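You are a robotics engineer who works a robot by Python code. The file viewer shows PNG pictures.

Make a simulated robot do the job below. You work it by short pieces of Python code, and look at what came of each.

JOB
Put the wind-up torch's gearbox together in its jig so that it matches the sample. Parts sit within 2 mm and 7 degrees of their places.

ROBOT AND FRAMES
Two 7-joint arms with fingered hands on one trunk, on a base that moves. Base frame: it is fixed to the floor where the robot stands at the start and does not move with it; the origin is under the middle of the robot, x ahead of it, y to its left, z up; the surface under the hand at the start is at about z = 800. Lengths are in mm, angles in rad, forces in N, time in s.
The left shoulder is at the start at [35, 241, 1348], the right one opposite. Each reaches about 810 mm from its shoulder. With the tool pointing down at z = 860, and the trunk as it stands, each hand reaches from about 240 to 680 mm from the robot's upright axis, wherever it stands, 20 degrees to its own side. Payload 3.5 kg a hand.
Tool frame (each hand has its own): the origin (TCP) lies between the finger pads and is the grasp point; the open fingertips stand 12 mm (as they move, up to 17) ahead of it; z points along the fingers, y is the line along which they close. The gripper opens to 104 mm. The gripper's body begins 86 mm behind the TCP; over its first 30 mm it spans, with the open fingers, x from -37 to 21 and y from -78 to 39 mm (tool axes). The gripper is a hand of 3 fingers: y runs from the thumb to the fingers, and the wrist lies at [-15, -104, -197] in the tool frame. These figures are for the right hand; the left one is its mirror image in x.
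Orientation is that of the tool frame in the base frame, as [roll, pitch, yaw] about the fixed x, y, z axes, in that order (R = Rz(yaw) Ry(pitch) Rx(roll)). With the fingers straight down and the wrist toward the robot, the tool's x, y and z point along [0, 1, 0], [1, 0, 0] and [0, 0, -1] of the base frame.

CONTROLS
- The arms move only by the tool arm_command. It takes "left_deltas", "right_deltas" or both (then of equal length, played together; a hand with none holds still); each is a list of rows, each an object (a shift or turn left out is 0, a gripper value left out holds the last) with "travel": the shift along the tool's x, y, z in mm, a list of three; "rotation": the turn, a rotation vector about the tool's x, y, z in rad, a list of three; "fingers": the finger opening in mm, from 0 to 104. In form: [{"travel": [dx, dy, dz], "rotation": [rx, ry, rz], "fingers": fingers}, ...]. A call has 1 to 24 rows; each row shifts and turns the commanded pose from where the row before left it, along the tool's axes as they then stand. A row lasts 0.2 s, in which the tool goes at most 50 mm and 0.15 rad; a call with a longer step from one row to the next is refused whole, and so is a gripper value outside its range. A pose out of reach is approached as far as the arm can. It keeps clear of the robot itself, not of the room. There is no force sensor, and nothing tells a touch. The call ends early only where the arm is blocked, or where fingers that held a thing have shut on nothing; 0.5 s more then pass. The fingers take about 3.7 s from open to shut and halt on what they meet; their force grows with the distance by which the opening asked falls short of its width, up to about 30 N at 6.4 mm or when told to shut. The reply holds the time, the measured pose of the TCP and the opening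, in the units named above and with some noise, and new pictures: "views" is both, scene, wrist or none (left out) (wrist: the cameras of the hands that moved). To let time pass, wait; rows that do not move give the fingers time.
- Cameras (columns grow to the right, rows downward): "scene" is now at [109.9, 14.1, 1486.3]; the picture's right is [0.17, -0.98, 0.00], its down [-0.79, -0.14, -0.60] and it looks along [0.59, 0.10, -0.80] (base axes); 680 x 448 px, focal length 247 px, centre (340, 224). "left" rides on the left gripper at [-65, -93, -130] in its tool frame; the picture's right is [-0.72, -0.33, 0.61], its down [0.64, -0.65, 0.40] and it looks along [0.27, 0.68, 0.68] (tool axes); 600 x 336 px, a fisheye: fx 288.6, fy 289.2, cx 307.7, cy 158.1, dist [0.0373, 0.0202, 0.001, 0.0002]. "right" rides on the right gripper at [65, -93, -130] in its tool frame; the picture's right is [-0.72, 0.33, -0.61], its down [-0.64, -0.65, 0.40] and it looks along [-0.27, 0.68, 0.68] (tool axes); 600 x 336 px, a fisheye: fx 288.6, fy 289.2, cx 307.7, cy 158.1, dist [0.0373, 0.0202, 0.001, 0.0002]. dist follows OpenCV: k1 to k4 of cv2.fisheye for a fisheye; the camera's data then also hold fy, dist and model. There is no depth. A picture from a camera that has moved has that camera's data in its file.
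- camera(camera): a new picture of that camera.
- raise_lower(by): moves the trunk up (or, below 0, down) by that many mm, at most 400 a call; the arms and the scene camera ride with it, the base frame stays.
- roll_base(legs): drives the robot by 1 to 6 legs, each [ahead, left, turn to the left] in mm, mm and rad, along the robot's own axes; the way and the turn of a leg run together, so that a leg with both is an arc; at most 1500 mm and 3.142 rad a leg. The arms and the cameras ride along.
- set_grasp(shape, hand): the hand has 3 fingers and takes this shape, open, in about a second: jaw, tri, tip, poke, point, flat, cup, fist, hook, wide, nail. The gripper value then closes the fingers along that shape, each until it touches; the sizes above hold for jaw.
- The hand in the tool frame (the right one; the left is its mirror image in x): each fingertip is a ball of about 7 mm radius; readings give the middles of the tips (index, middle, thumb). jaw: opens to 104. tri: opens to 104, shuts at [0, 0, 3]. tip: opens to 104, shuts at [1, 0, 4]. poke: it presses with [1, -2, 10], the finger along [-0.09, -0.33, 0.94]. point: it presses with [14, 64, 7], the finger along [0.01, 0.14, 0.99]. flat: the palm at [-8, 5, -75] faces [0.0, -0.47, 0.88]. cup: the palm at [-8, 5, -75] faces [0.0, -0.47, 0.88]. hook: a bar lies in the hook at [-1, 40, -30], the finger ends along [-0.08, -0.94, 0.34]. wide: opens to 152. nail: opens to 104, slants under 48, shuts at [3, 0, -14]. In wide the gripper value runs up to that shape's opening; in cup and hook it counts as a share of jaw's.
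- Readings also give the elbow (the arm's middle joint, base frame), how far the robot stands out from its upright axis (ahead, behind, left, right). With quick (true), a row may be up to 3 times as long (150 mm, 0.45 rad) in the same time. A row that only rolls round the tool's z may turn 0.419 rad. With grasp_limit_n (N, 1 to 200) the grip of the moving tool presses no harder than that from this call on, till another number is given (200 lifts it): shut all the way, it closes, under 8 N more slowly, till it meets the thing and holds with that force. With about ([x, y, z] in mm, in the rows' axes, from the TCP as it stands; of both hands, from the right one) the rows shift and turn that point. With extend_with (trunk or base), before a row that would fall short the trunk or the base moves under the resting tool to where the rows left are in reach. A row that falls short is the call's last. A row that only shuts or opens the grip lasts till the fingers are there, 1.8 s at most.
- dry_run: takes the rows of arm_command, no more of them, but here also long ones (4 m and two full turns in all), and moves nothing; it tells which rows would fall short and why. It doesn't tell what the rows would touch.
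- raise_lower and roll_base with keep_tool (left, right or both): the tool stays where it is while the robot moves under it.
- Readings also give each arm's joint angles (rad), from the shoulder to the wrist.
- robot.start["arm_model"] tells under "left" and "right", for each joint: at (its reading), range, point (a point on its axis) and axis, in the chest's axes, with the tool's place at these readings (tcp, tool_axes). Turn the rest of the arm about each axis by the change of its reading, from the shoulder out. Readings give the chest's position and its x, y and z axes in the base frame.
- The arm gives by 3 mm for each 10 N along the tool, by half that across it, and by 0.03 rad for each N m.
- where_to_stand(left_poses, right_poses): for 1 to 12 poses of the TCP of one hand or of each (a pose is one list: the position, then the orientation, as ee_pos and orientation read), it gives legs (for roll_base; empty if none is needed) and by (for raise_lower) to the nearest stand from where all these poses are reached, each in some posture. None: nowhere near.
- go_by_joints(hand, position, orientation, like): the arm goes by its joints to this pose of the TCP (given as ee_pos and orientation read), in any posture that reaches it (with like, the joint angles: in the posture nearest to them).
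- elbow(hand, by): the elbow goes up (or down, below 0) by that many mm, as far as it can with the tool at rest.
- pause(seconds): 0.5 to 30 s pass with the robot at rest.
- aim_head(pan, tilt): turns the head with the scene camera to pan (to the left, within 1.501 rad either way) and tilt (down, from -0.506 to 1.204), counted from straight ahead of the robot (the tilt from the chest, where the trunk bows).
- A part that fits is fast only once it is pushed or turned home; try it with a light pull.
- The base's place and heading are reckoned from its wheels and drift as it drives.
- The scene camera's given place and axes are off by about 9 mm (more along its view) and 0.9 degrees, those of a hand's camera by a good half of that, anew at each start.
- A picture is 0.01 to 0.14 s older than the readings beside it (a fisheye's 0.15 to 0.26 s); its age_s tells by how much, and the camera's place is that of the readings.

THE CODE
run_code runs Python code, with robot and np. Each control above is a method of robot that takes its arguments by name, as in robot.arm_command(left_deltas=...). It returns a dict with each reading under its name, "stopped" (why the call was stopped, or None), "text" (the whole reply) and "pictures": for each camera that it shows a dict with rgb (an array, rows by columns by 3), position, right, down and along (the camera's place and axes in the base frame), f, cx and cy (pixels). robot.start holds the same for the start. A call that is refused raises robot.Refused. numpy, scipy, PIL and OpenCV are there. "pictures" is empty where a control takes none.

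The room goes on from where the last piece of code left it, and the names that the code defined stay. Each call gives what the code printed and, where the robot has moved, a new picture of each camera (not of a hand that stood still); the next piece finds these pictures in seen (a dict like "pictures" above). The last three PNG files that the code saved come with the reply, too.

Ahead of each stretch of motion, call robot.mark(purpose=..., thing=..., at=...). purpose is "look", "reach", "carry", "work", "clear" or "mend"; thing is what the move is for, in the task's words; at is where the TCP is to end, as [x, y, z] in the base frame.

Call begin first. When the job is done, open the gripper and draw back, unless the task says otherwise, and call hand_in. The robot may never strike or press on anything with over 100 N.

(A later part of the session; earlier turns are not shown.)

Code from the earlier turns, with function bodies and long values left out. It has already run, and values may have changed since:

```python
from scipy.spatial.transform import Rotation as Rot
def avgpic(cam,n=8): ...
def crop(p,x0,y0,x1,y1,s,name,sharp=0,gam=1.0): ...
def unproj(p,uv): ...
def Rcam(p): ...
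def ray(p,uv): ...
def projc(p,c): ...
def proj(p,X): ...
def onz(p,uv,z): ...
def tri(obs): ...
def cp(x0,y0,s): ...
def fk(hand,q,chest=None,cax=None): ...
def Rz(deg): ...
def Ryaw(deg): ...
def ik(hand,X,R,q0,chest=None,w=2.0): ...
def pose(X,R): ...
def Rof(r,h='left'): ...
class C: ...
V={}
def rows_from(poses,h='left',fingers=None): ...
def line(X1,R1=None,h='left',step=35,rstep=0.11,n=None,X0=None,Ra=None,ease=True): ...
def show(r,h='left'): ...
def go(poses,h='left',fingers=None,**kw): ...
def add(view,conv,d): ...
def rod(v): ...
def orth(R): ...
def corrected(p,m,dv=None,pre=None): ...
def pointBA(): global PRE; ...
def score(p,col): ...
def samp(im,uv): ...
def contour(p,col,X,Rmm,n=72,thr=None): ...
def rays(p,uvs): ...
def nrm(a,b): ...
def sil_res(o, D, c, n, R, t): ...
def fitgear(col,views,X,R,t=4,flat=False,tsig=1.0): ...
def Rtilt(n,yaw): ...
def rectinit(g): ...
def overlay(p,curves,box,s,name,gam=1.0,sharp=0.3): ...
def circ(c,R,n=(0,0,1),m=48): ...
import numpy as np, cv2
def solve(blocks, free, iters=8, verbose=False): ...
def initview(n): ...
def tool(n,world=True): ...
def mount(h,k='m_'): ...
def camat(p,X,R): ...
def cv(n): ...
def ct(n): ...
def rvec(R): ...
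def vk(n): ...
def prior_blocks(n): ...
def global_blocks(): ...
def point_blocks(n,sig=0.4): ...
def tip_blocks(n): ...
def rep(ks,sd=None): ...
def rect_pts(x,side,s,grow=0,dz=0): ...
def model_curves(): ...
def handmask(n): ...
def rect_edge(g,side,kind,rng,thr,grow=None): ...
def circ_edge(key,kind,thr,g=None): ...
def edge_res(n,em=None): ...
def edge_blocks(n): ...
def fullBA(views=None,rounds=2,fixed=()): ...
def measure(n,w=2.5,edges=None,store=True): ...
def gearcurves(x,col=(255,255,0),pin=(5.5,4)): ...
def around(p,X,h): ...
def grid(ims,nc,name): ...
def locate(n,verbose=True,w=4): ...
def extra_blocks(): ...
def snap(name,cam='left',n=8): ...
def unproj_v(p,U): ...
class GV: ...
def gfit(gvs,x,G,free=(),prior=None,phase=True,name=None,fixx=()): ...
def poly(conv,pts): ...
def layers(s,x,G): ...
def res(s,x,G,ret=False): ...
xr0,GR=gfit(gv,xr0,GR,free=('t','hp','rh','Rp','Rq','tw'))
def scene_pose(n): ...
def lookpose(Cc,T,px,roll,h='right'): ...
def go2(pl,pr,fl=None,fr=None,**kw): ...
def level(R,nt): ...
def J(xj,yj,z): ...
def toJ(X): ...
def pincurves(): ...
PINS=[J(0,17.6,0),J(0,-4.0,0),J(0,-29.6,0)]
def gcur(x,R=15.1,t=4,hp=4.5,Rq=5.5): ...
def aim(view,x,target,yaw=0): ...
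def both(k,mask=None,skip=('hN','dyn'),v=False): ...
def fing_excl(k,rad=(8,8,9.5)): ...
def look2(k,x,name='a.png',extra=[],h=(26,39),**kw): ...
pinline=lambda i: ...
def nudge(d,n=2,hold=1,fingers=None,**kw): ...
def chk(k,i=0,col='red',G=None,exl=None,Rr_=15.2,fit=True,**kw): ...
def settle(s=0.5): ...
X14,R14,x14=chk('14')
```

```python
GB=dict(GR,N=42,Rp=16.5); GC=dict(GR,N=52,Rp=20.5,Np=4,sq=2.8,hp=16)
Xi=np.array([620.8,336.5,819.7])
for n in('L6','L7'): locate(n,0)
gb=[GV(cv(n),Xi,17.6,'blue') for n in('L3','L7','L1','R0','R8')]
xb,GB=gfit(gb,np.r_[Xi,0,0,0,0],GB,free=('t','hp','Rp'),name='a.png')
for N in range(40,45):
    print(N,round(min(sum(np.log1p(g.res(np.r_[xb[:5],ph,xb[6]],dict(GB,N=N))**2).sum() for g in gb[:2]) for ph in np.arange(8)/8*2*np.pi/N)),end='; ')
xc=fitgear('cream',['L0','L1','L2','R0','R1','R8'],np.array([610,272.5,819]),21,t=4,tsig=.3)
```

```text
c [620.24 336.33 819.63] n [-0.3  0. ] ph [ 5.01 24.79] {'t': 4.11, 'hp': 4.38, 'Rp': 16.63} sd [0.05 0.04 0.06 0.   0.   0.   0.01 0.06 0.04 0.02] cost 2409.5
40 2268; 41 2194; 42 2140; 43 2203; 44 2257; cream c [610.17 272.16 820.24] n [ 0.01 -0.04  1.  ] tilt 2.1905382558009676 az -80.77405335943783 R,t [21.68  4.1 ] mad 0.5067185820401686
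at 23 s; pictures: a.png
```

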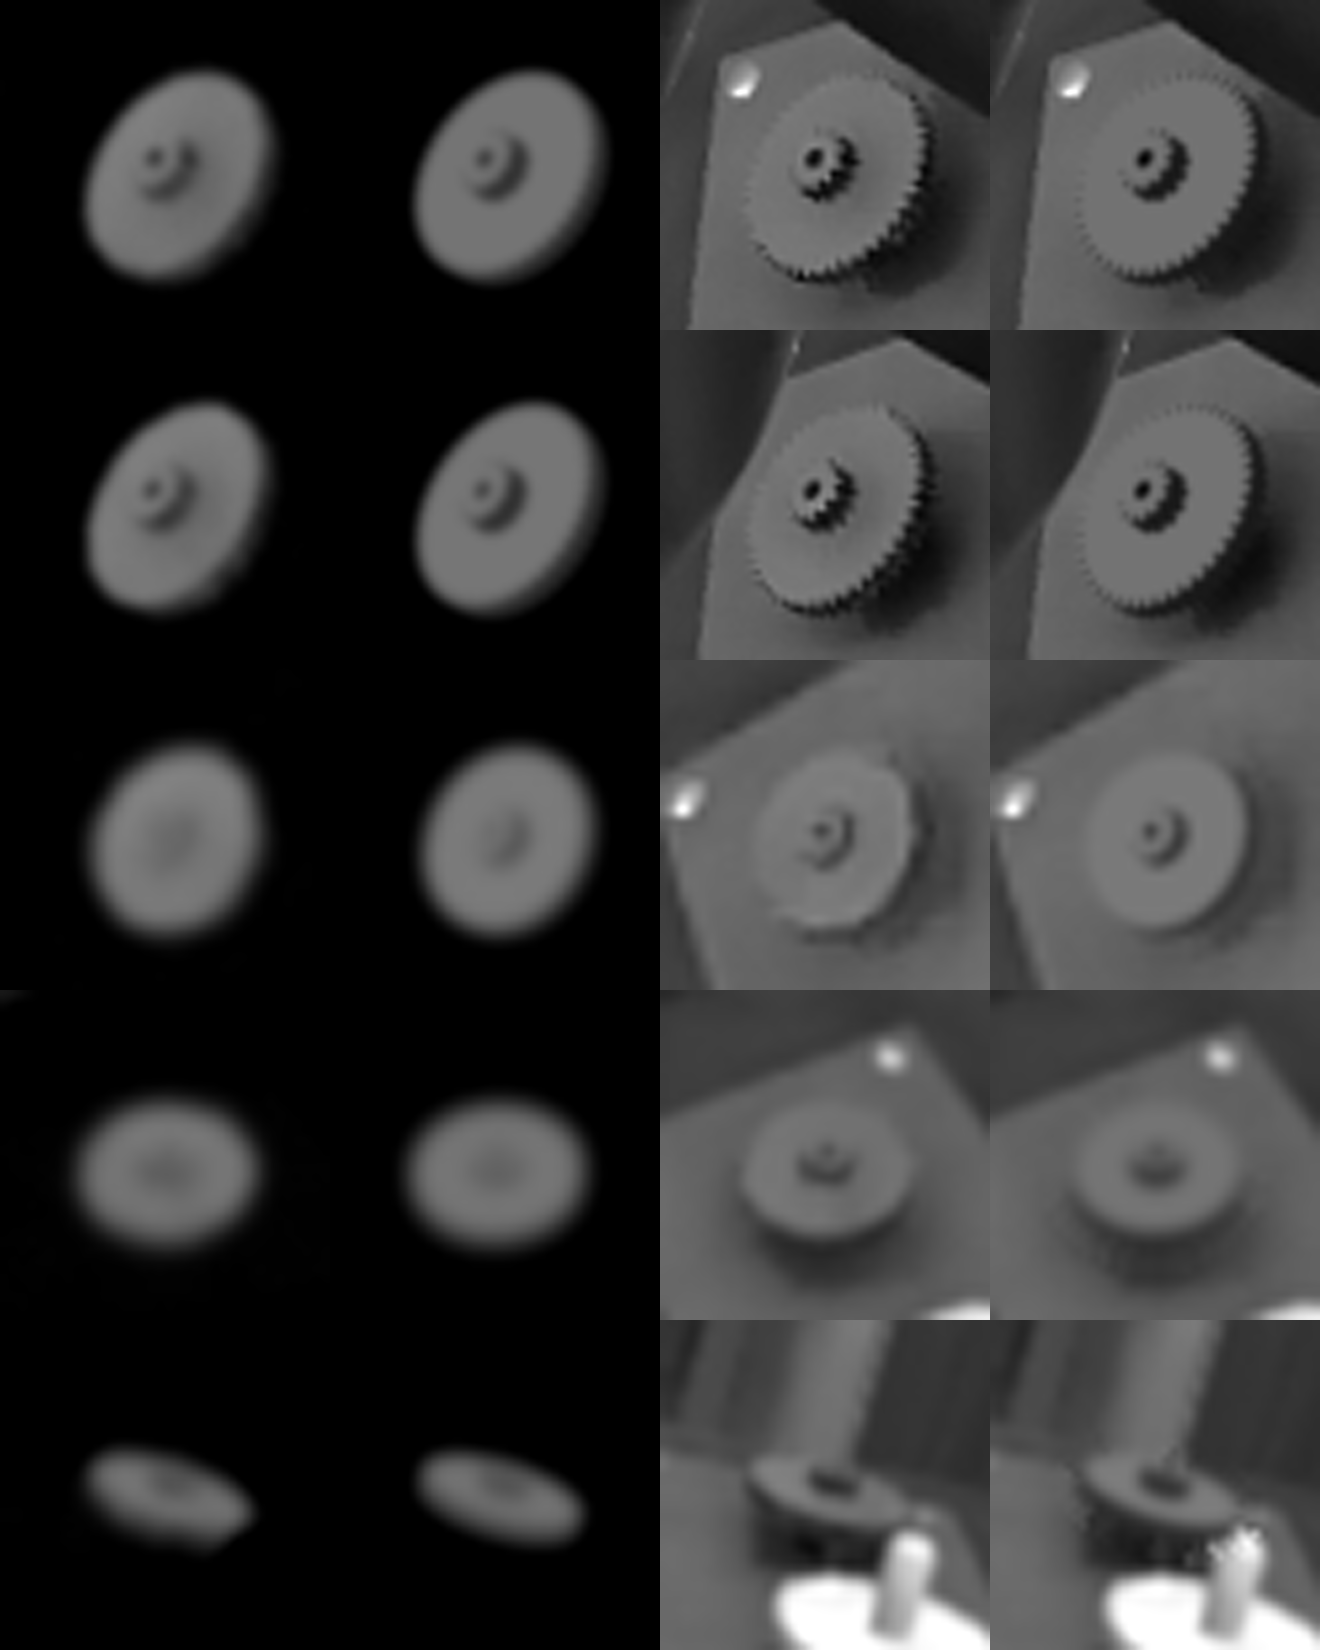

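```python
from scipy.interpolate import BSpline
def path(wps,R1=None,h='left',n=None,step=24,rstep=0.09,rwin=(0.1,0.9),rv=None):
    P=np.array([C.X[h]]+[np.array(w,float) for w in wps]);k=min(2,len(P)-1)
    t=np.r_[[0]*k,np.linspace(0,1,len(P)-k+1),[1]*k];S_=BSpline(t,P,k)(np.linspace(0,1,400))
    cum=np.r_[0,np.cumsum(np.linalg.norm(np.diff(S_,axis=0),axis=1))]
    Ra=C.R[h]
    if rv is None: rv=Rot.from_matrix((Ra if R1 is None else R1)@Ra.T).as_rotvec()
    if n is None: n=int(np.ceil(max(cum[-1]/step,np.linalg.norm(rv)/rstep/(rwin[1]-rwin[0]),2)))
    out=[]
    for i in range(1,n+1):
        u=i/n;s=.25*u+.75*(3*u*u-2*u**3);w=np.clip((u-rwin[0])/(rwin[1]-rwin[0]),0,1);w=.6*w+.4*(3*w*w-2*w**3)
        out.append((np.array([np.interp(s*cum[-1],cum,S_[:,j]) for j in range(3)]),rod(rv*w)@Ra))
    return out
OFF=np.array([-0.8,1.5,0.6])
X=C.X['left'].copy()
robot.mark(purpose='clear',thing='red gear',at=(X+[0,0,20]).tolist())
r=go([(X,C.R['left']),(X+[0,0,3],C.R['left']),(X+[0,1,10],C.R['left']),(X+[0,3,22],C.R['left'])],fingers=[26,32,36,40])
Rg=Ryaw(0); gm=xb[:3]-[0,0,2]; Xg=gm-Rg@np.array([1.8,0.8,3.2])
robot.mark(purpose='reach',thing='blue gear',at=Xg.tolist())
r=go(path([C.X['left']+[5,10,25],Xg-OFF+[-3,-3,55],Xg-OFF+[0,0,25],Xg-OFF],Rg,n=13,rwin=(0,.7)),fingers=47); settle()
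X15,R15=both('15',v=True); print('gear in tool',R15.T@(gm-X15))
look2('15',xb,h=(26,50),R=17.5)
xs,_=gfit([GV(cv('R15'),PINS[0]+[0,0,820],15.2,'red')],np.r_[PINS[0]+[0,0,820],0,0,0,0],GR,fixx=(1,))
overlay(cv('R15'),gcur(np.r_[PINS[0]+[0,0,819.7],0,0]),around(cv('R15'),xs[:3],35),14,'b.png',.8,1);
```

```text
t 25.8 stop None pos [486.9, 200.7, 849.5] cmd [487.41 198.38 849.68] d [-0.51  2.32 -0.18] rot err deg [-0.07  0.07  0.06] w 40.1 tips [[-5.7, 27.3, 4.2], [11.1, 29.6, 4.1], [-0.2, -27.2, 3.0]] q [-0.157, 0.482, -0.187, 1.731, 0.86, -0.756, 0.262]
t 28.8 stop None pos [620.5, 334.3, 822.2] cmd [620.24 333.03 820.23] d [0.26 1.27 1.97] rot err deg [-0.06  0.03 -0.16] w 44.8 tips [[-6.6, 30.9, 3.6], [10.9, 29.8, 3.9], [0.3, -30.8, 2.7]] q [0.29, 0.468, -0.305, 1.258, 0.424, -0.763, 0.164]
L15 TCP [619.21 333.76 820.99] +- [0.04 0.04 0.11] off cmd [-1.03  0.73  0.76] rot [-0.14  0.06 -0.19] off read [-0.89 -0.24 -1.11]
    jF:23 0.22/0.02 jL:24 0.08/0.06 bN:6 -0.11/0.05 bL:6 0.23/0.01 sN:80 0.05/0.05 sF:30 -0.08/0.04 cF:5 -0.38/0.04 cL:22 -0.21/0.08
R15 TCP [563.35  51.88 898.83] +- [0.12 0.17 0.15] off cmd [-0.43 -0.04  0.48] rot [-0.01  0.08  0.03] off read [-0.05  1.18 -0.77]
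    jF:27 -0.21/0.04 jN:29 0.03/0.03 jL:20 -0.13/0.06 jR:32 -0.08/0.07 hF:13 0.26/0.05 hL:5 -0.82/0.45 hRfence:12 -0.11/0.06 bN:16 -0.03/0.05 bL:3 -0.62/0.03 sN:47 -0.09/0.05 sF:8 0.03/0.16 cF:12 0.05/0.05 cN:23 0.02/0.08 cL:6 -0.10/0.10
TCP [619.21 333.76 820.99] off cmd [-1.03  0.73  0.76] rot [-0.14  0.06 -0.19] Rcam [445.4  -50.72 975.36]
gear in tool [2.58 1.03 3.35]
c [482.57 198.76 819.85] n [-0.5 -0.6] ph [7.55 7.36] {} sd [0.04 0.03 0.   0.   0.01 0.05] cost 1816.6
at 29 s; pictures: scene, left, a.png, b.png
```

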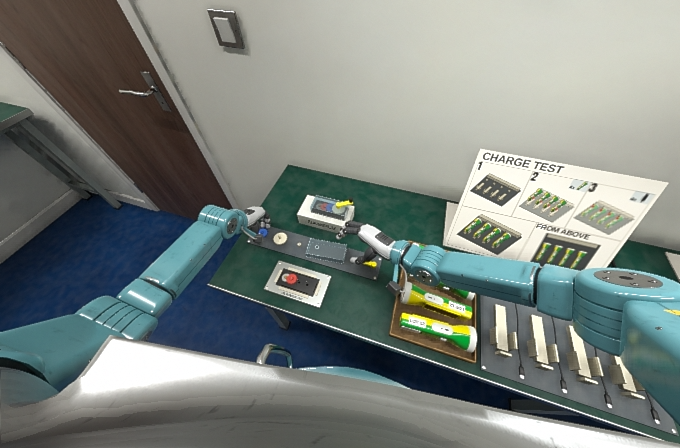

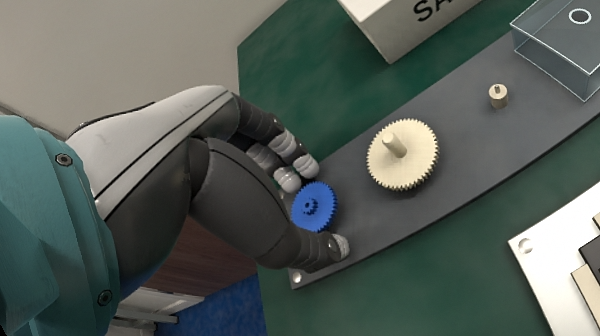

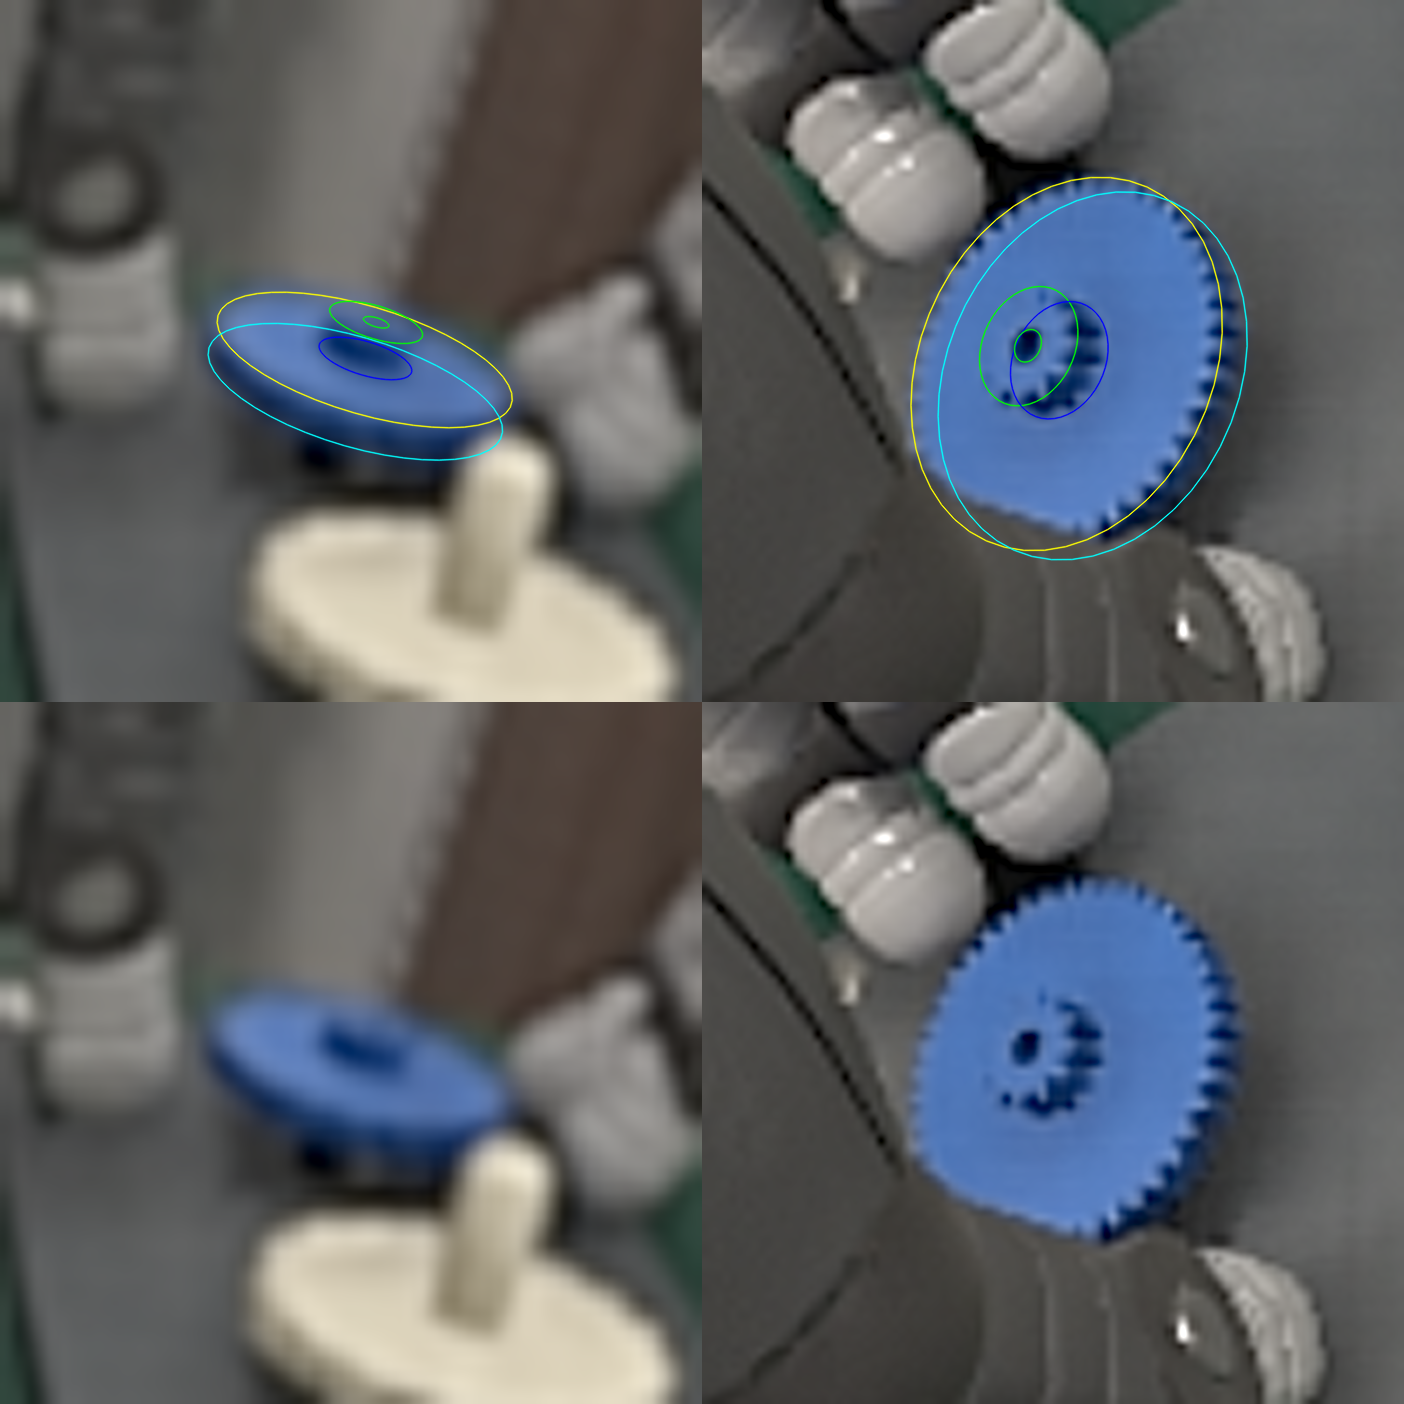

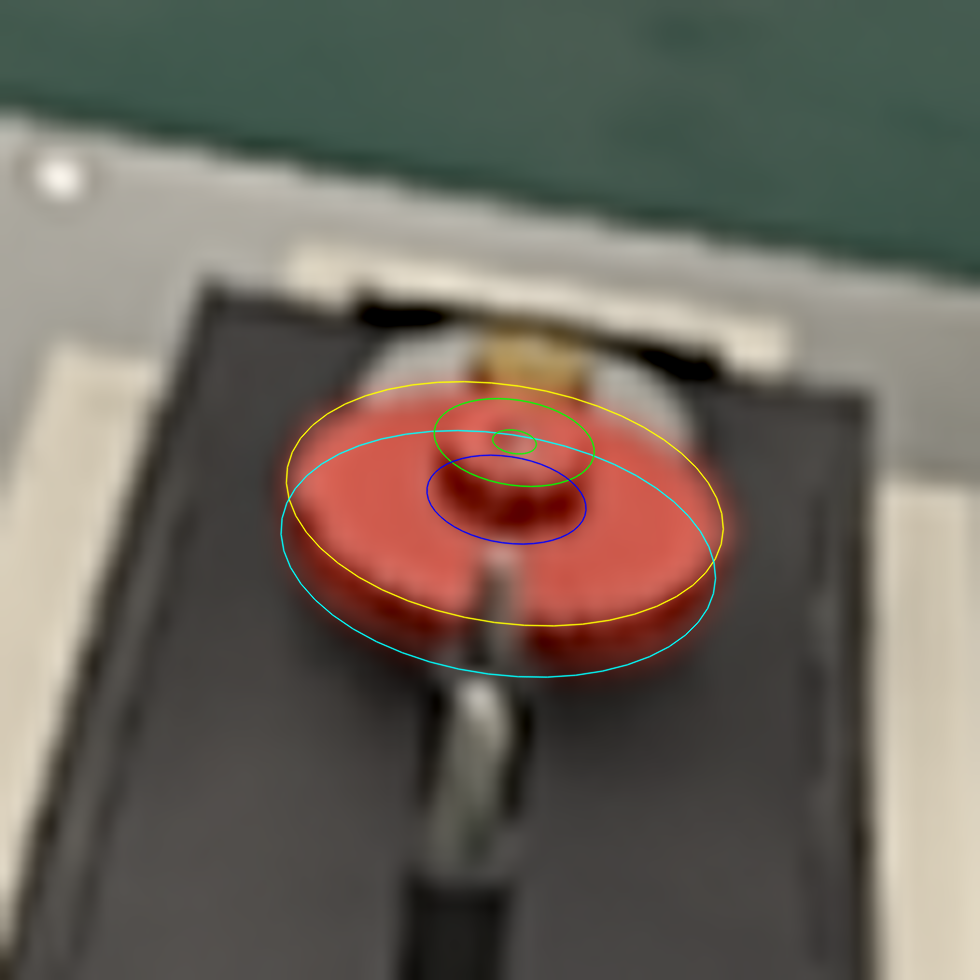

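```python
r=go([(C.X['left'],C.R['left'])],fingers=22,grasp_limit_n=6); settle(); show(C.last)
X16,R16=both('16')
def thumb_excl(k,grow=1.5):
    # left-camera mask: every pixel near the gear that the thumb hides
    n='L'+k;T=proj(ct(n),np.array(V[n]['r']['left_fingertips']));t=T[2]
    out=[np.array([(255,165),(279,192),(284,215)]+[tuple(t+a) for a in[(-36,-21),(-22,-18),(-10,-19),(4,-17),(13,-10),(17,2),(12,16),(-20,35)]]+[(240,280)],float)]
    for a in T[:2]: out.append(cv2.convexHull(np.array([b+11*np.array([np.cos(u),np.sin(u)]) for u in np.arange(0,6.3,.4) for b in(a,a+[-14,-20])],np.float32))[:,0])
    return out
g=[GV(cv('L16'),xb[:3],17.6,'blue',thumb_excl('16')),GV(cv('R16'),xb[:3],17.6,'blue',[fing_excl('16')[i] for i in(0,2)])]
x16,_=gfit(g,xb,GB,name='b.png'); print(R16.T@(x16[:3]-X16))
look2('16',x16,h=(26,45),R=17.5)
```

```text
t 30.5 stop None pos [620.1, 334.1, 822.2] cmd [620.24 333.03 820.23] d [-0.14  1.07  1.97] rot err deg [-0.06  0.03 -0.05] w 27.3 tips [[-6.1, 19.0, 4.0], [10.8, 21.1, 3.8], [0.1, -20.2, 3.2]] q [0.288, 0.468, -0.304, 1.26, 0.421, -0.763, 0.166]
t 31.0 stop None pos [620.1, 334.1, 822.2] cmd [620.24 333.03 820.23] d [-0.14  1.07  1.97] rot err deg [-0.06  0.03 -0.05] w 26.8 tips [[-6.1, 19.0, 4.0], [10.8, 21.1, 3.8], [0.1, -20.2, 3.2]] q [0.288, 0.468, -0.304, 1.26, 0.421, -0.763, 0.166]
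TCP [619.17 333.75 821.05] off cmd [-1.07  0.72  0.82] rot [-0.14  0.07 -0.19] Rcam [445.35 -50.77 975.32]
c [620.38 336.92 819.74] n [1.4 3.3] ph [ 5.03 24.57] {} sd [0.09 0.05 0.1  0.01 0.   0.   0.01] cost 828.9
[3.18 1.2  1.31]
at 31 s; pictures: scene, left, b.png, a.png
```

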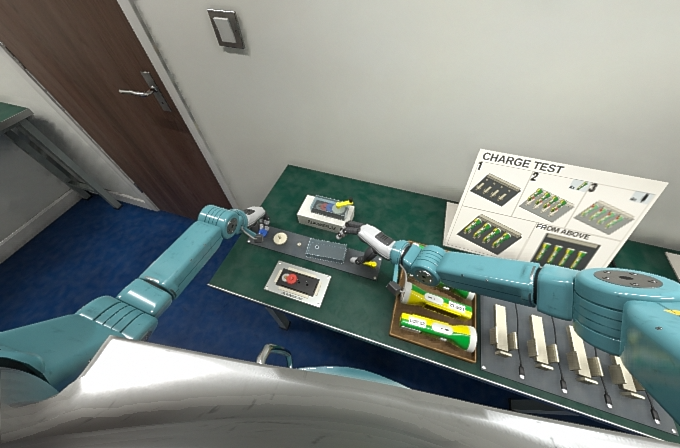

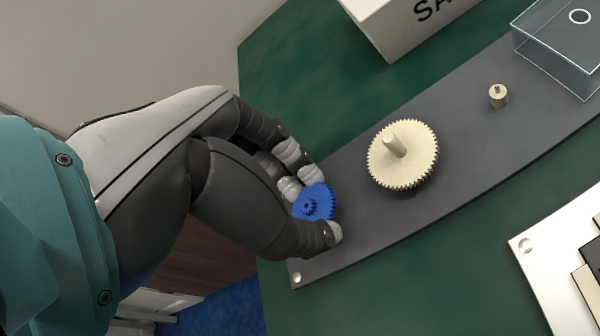

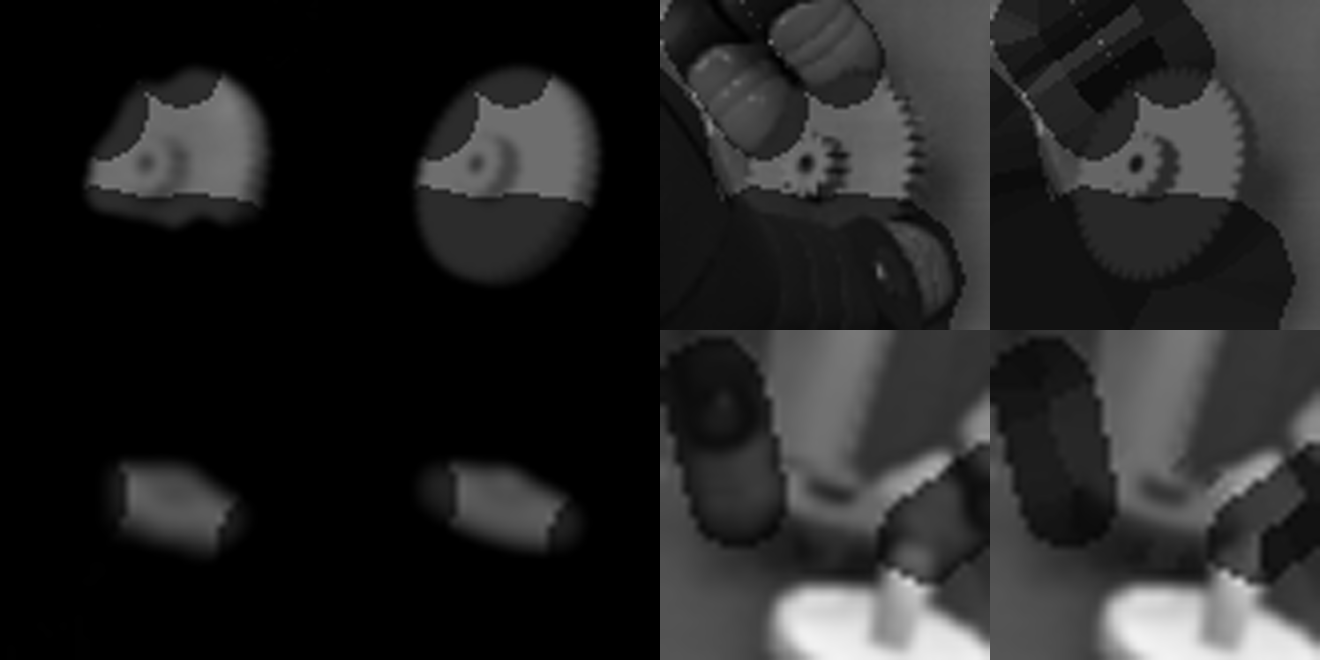

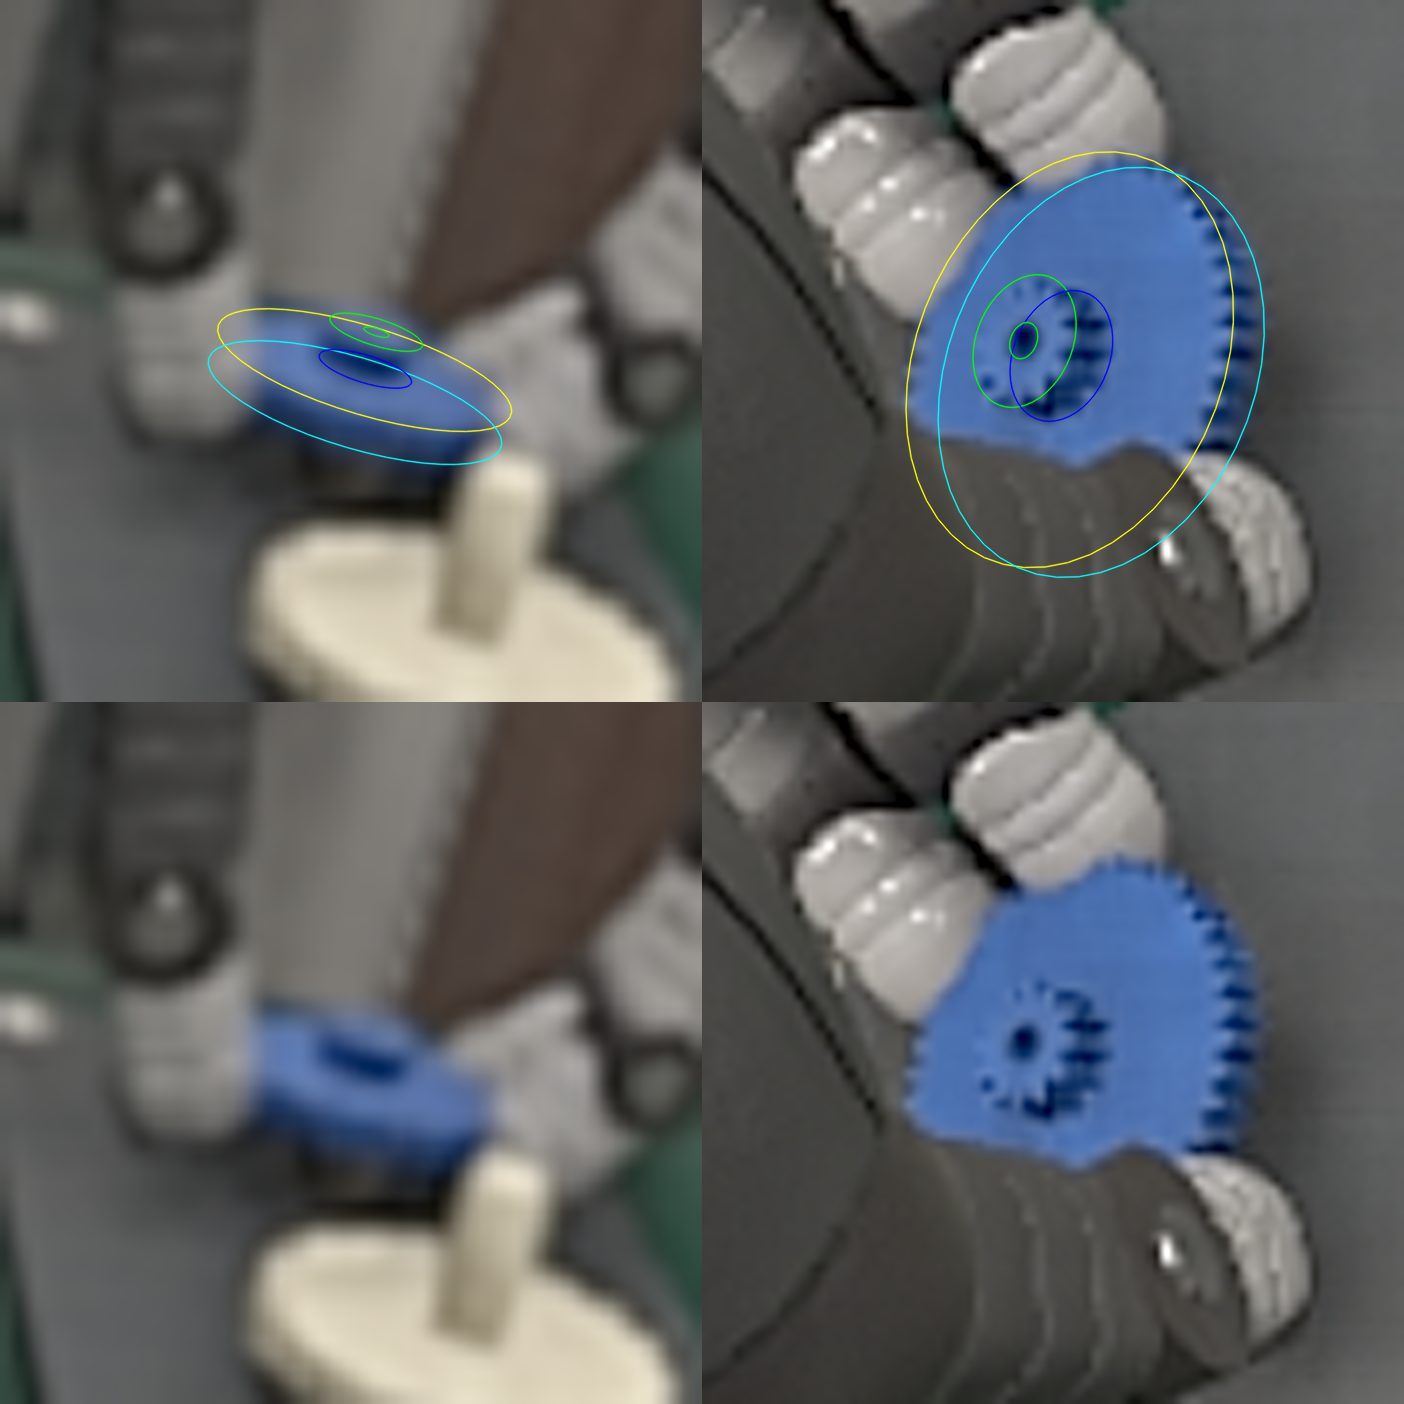

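```python
gt=R16.T@(x16[:3]-X16); nt=R16.T@nrm(*(x16[3:5]*.7))
Rp=level(Ryaw(-6),nt); Xp=PINS[1]+[0,0,837.5]-Rp@gt-OFF
robot.mark(purpose='carry',thing='blue gear',at=Xp.tolist())
X=C.X['left']
r=go(path([X+[0,0,22],X+[-25,-12,48],Xp+[10,12,28],Xp+[0,0,10],Xp],Rp,n=15,rwin=(.2,.8))); settle()
X17,R17=both('17')
def fit_in_hand(k,col,G,Rr_,x0=None,name='b.png',**kw):
    global gt,nt
    X,R=tool('L'+k); Xi=X+R@gt; ni=R@nt; print('pred',Xi,np.degrees(ni[:2]))
    g=[GV(cv('L'+k),Xi,Rr_,col,thumb_excl(k)),GV(cv('R'+k),Xi,Rr_,col,[fing_excl(k)[i] for i in(0,2)])]
    x,_=gfit(g,np.r_[Xi,ni[:2]/ni[2],0,0],G,name=name,**kw); print('in tool',R.T@(x[:3]-X),'was',gt)
    return x
x17=fit_in_hand('17','blue',GB,17.6); print('err',x17[:3]-PINS[1])
look2('17',x17,h=(30,45),R=17.5,extra=pinline(1))
```

```text
t 34.5 stop None pos [476.9, 173.0, 837.3] cmd [478.26 172.84 838.07] d [-1.36  0.16 -0.77] rot err deg [0.26 0.38 0.05] w 25.7 tips [[-5.7, 20.5, 3.1], [10.8, 21.1, 3.8], [0.1, -20.2, 3.2]] q [-0.145, 0.302, -0.426, 1.894, -0.122, -1.009, 0.459]
TCP [477.04 174.41 837.75] off cmd [-1.22  1.57 -0.32] rot [0.14 0.27 0.06] Rcam [445.35 -50.76 975.23]
pred [478.59 177.49 836.58] [ 0.27 -0.14]
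c [477.87 177.28 837.06] n [ 1.2 -1.2] ph [ 0.04 19.71] {} sd [0.04 0.03 0.04 0.   0.   0.   0.01] cost 1806.3
in tool [2.92 0.52 0.81] was [3.18 1.2  1.31]
err [ -1.14  -0.13 837.06]
at 35 s; pictures: scene, left, b.png, a.png
```

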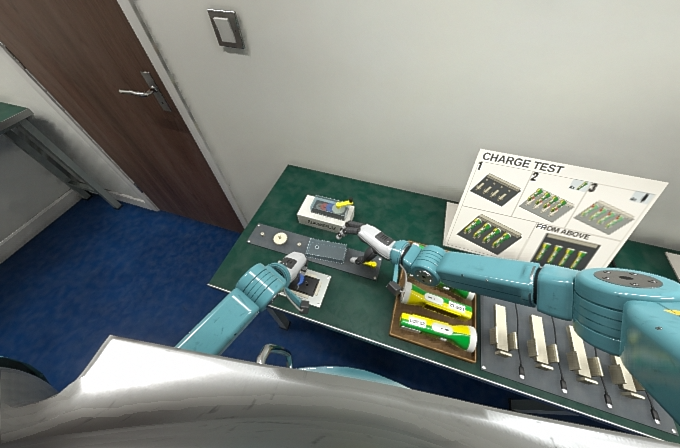

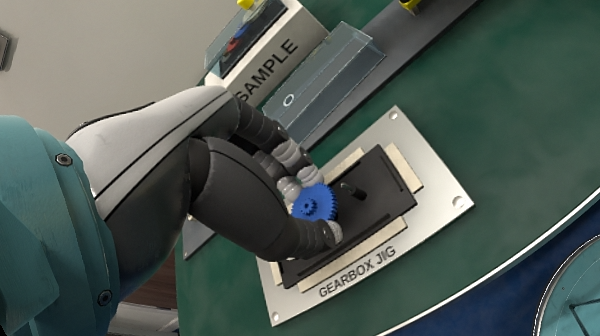

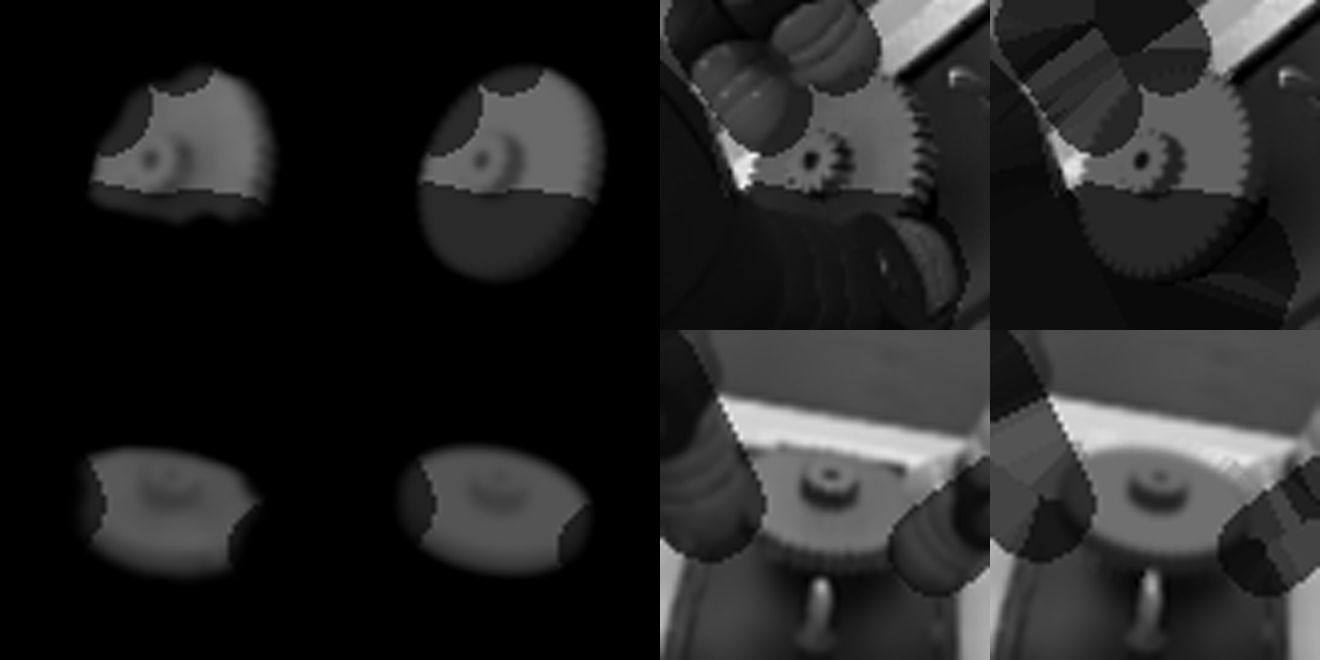

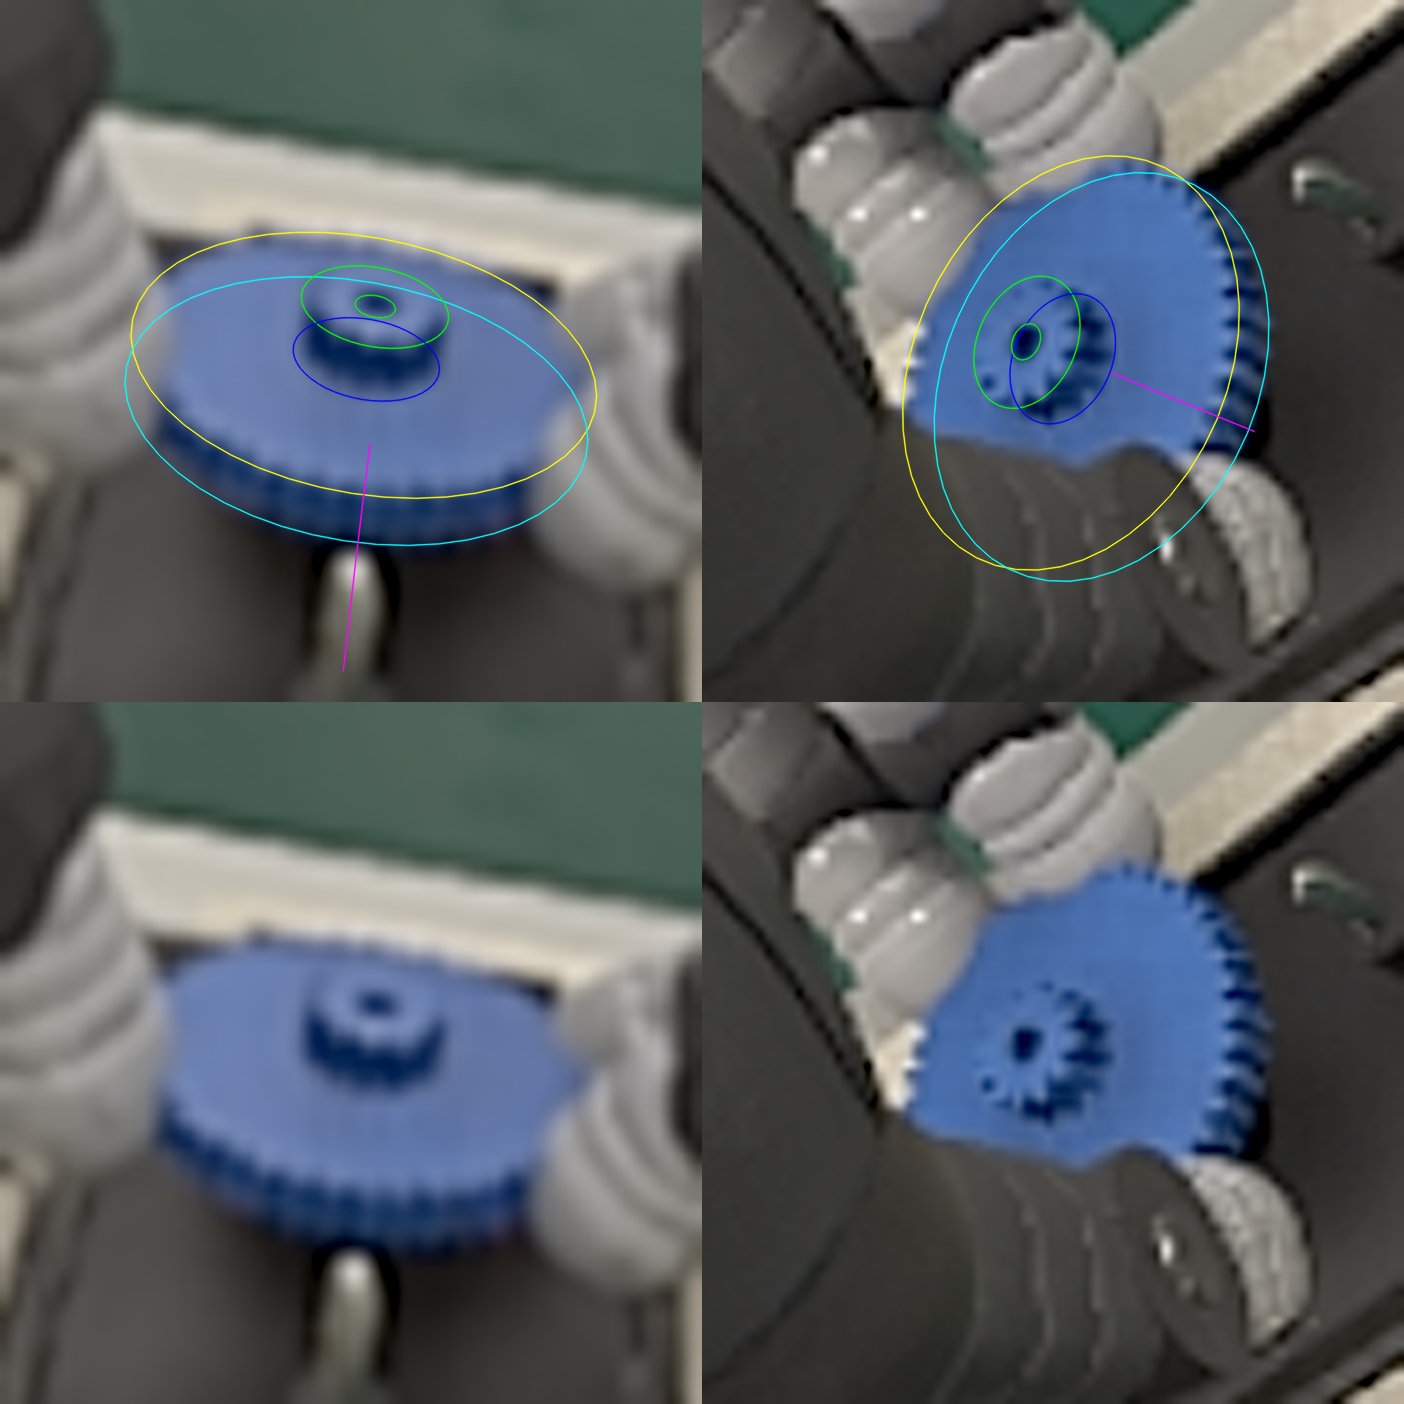

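```python
gt=R17.T@(x17[:3]-X17); nt=R17.T@nrm(*x17[3:5])
r=nudge([1.25,0.1,-3.3],n=2,hold=0); settle()
X18,R18=both('18'); print('err',X18+R18@gt-PINS[1])
```

```text
t 35.8 stop None pos [477.7, 174.8, 835.6] cmd [479.51 172.94 834.77] d [-1.81  1.86  0.83] rot err deg [0.2  0.33 0.11] w 25.7 tips [[-5.7, 20.5, 3.1], [10.8, 21.1, 3.8], [0.1, -20.2, 3.2]] q [-0.143, 0.3, -0.426, 1.881, -0.122, -0.998, 0.459]
TCP [477.64 174.63 835.05] off cmd [-1.87  1.69  0.29] rot [0.15 0.24 0.07] Rcam [445.37 -50.74 975.23]
err [ -0.54   0.09 834.37]
at 36 s; pictures: scene
```

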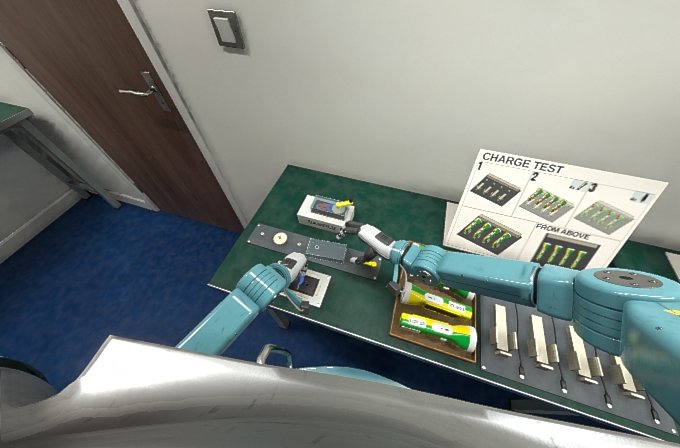

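```python
X=C.X['left'].copy();R=C.R['left']
r=go([(X+d,R) for d in np.array([[.6,-.1,-.6],[.6,-.1,-1.8],[.6,-.1,-3.2],[.6,-.1,-4.8]])]); settle()
X19,R19=both('19'); print('err',X19+R19@gt-PINS[1])
x19=fit_in_hand('19','blue',GB,17.6,name=None); print('err',x19[:3]-PINS[1])
look2('19',x19,h=(30,45),R=17.5,extra=pinline(1))
```

```text
t 37.4 stop None pos [478.5, 173.6, 829.9] cmd [480.11 172.84 829.97] d [-1.61  0.76 -0.07] rot err deg [0.33 0.49 0.11] w 25.9 tips [[-5.0, 18.9, 4.1], [10.8, 21.1, 3.8], [1.9, -21.2, 3.3]] q [-0.14, 0.295, -0.428, 1.861, -0.126, -0.983, 0.463]
TCP [478.49 173.97 830.1 ] off cmd [-1.62  1.14  0.13] rot [0.14 0.3  0.06] Rcam [445.37 -50.74 975.24]
err [  0.31  -0.57 829.42]
pred [479.32 176.85 829.42] [ 1.21 -1.2 ]
c [479.26 177.26 829.68] n [ 0.6 -0.4] ph [ 7.15 17.34] {} sd [0.04 0.04 0.05 0.   0.   0.   0.01] cost 1956.0
in tool [3.33 0.42 0.56] was [2.92 0.52 0.81]
err [  0.24  -0.16 829.68]
at 38 s; pictures: scene, left, a.png
```

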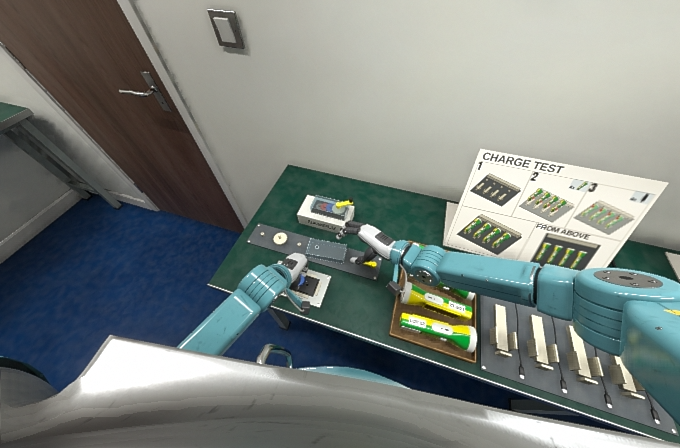

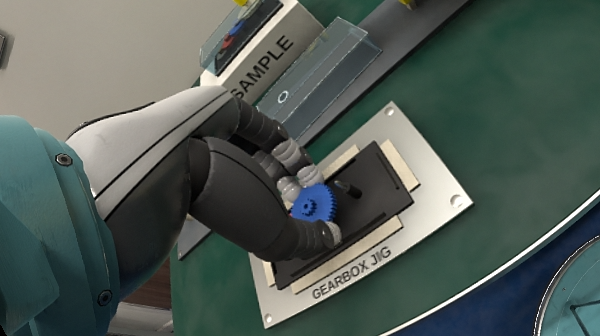

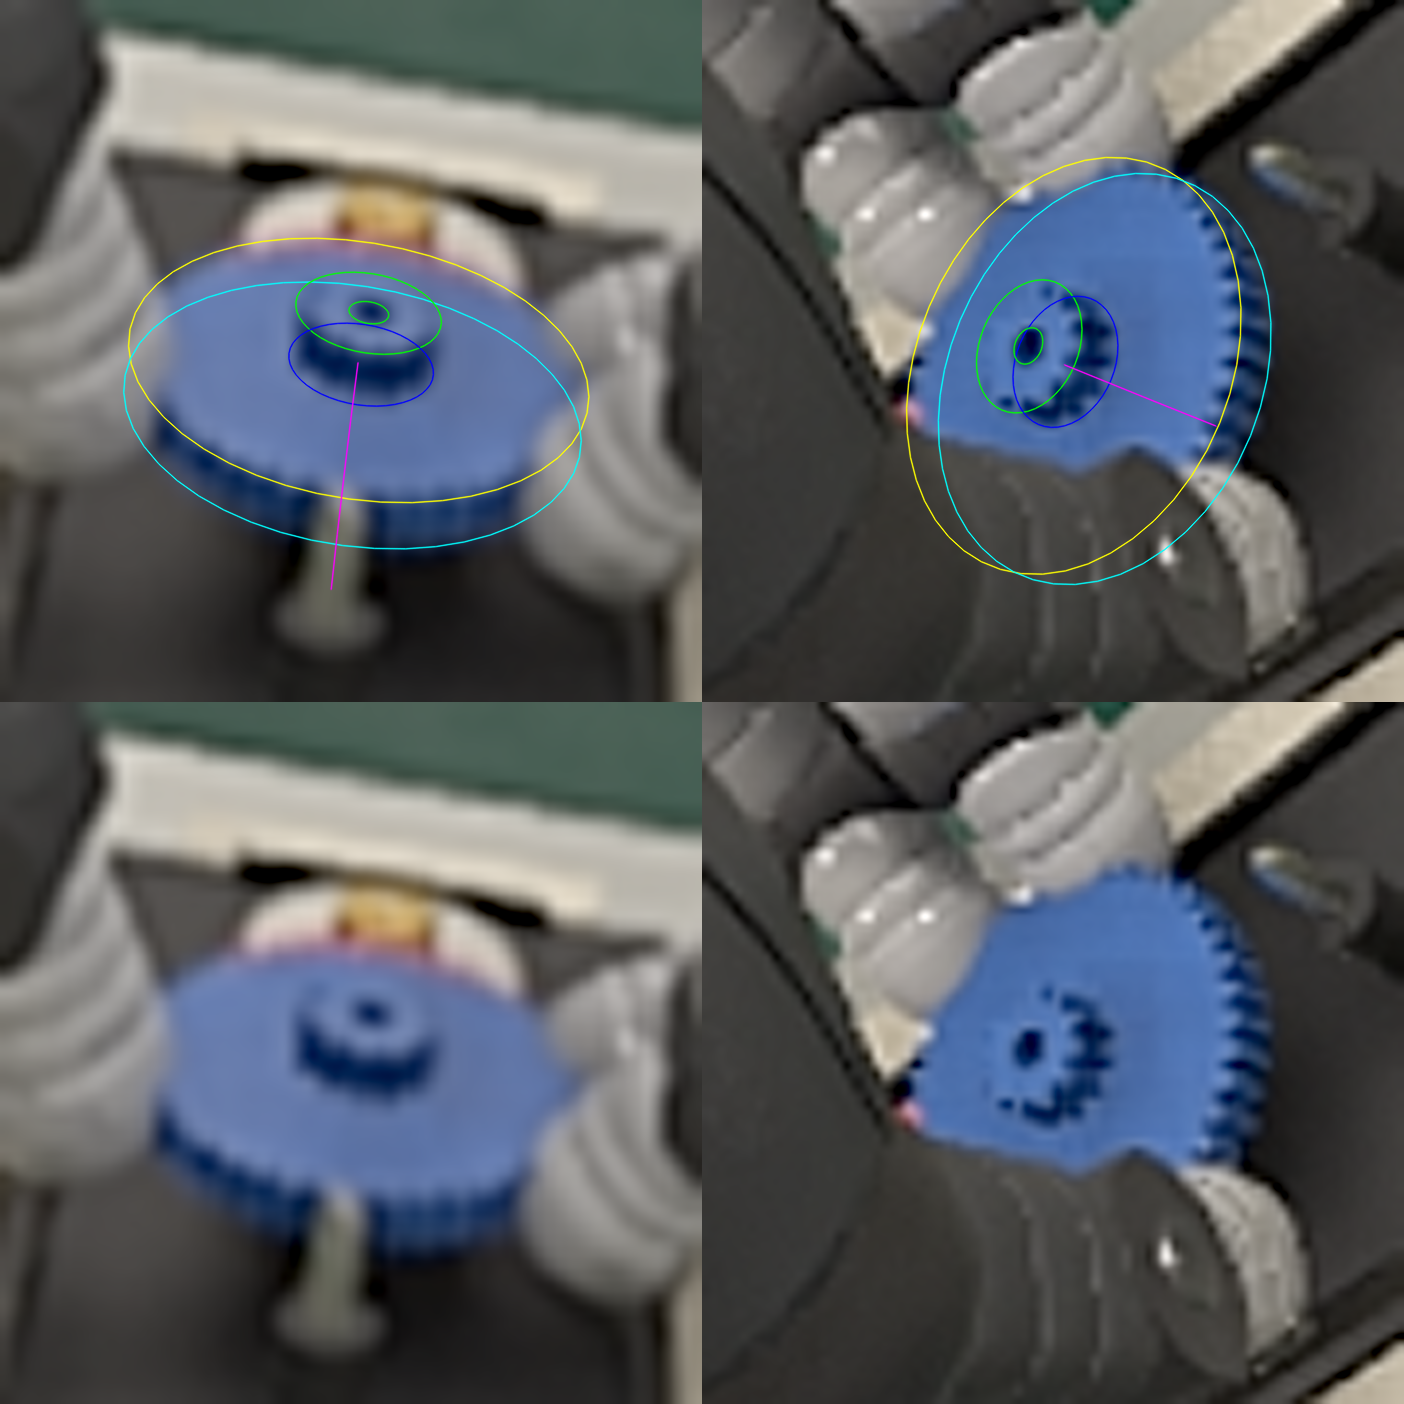

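```python
robot.mark(purpose='work',thing='blue gear',at=(C.X['left']+[0,.4,-6]).tolist())
r=nudge([0,0.4,-6.0],n=4,hold=0); settle()
X20,R20=both('20'); print('err',X20+R20@gt-PINS[1])
x20=fit_in_hand('20','blue',GB,17.6,name=None); print('err',x20[:3]-PINS[1])
look2('20',x20,h=(30,45),R=17.5,extra=pinline(1))
p=cv('L16'); crop(p,*around(p,[610,272,824],45),12,'b.png',.5,1.6);
```

```text
t 39.1 stop None pos [479.4, 173.3, 825.4] cmd [480.11 173.24 823.97] d [-0.71  0.06  1.43] rot err deg [0.26 0.38 0.05] w 26.6 tips [[-5.0, 18.9, 4.1], [10.8, 21.1, 3.8], [0.8, -21.8, 2.1]] q [-0.136, 0.291, -0.429, 1.84, -0.129, -0.965, 0.464]
TCP [478.78 174.17 824.77] off cmd [-1.33  0.93  0.8 ] rot [0.16 0.3  0.05] Rcam [445.29 -50.75 975.25]
err [  0.6   -0.38 824.08]
pred [479.61 177.04 824.08] [ 1.22 -1.22]
c [479.35 177.3  824.24] n [-0.1 -1.2] ph [ 7.54 18.34] {} sd [0.04 0.03 0.05 0.   0.   0.   0.01] cost 1772.6
in tool [3.15 0.24 0.66] was [2.92 0.52 0.81]
err [  0.34  -0.12 824.24]
at 40 s; pictures: scene, left, a.png, b.png
```

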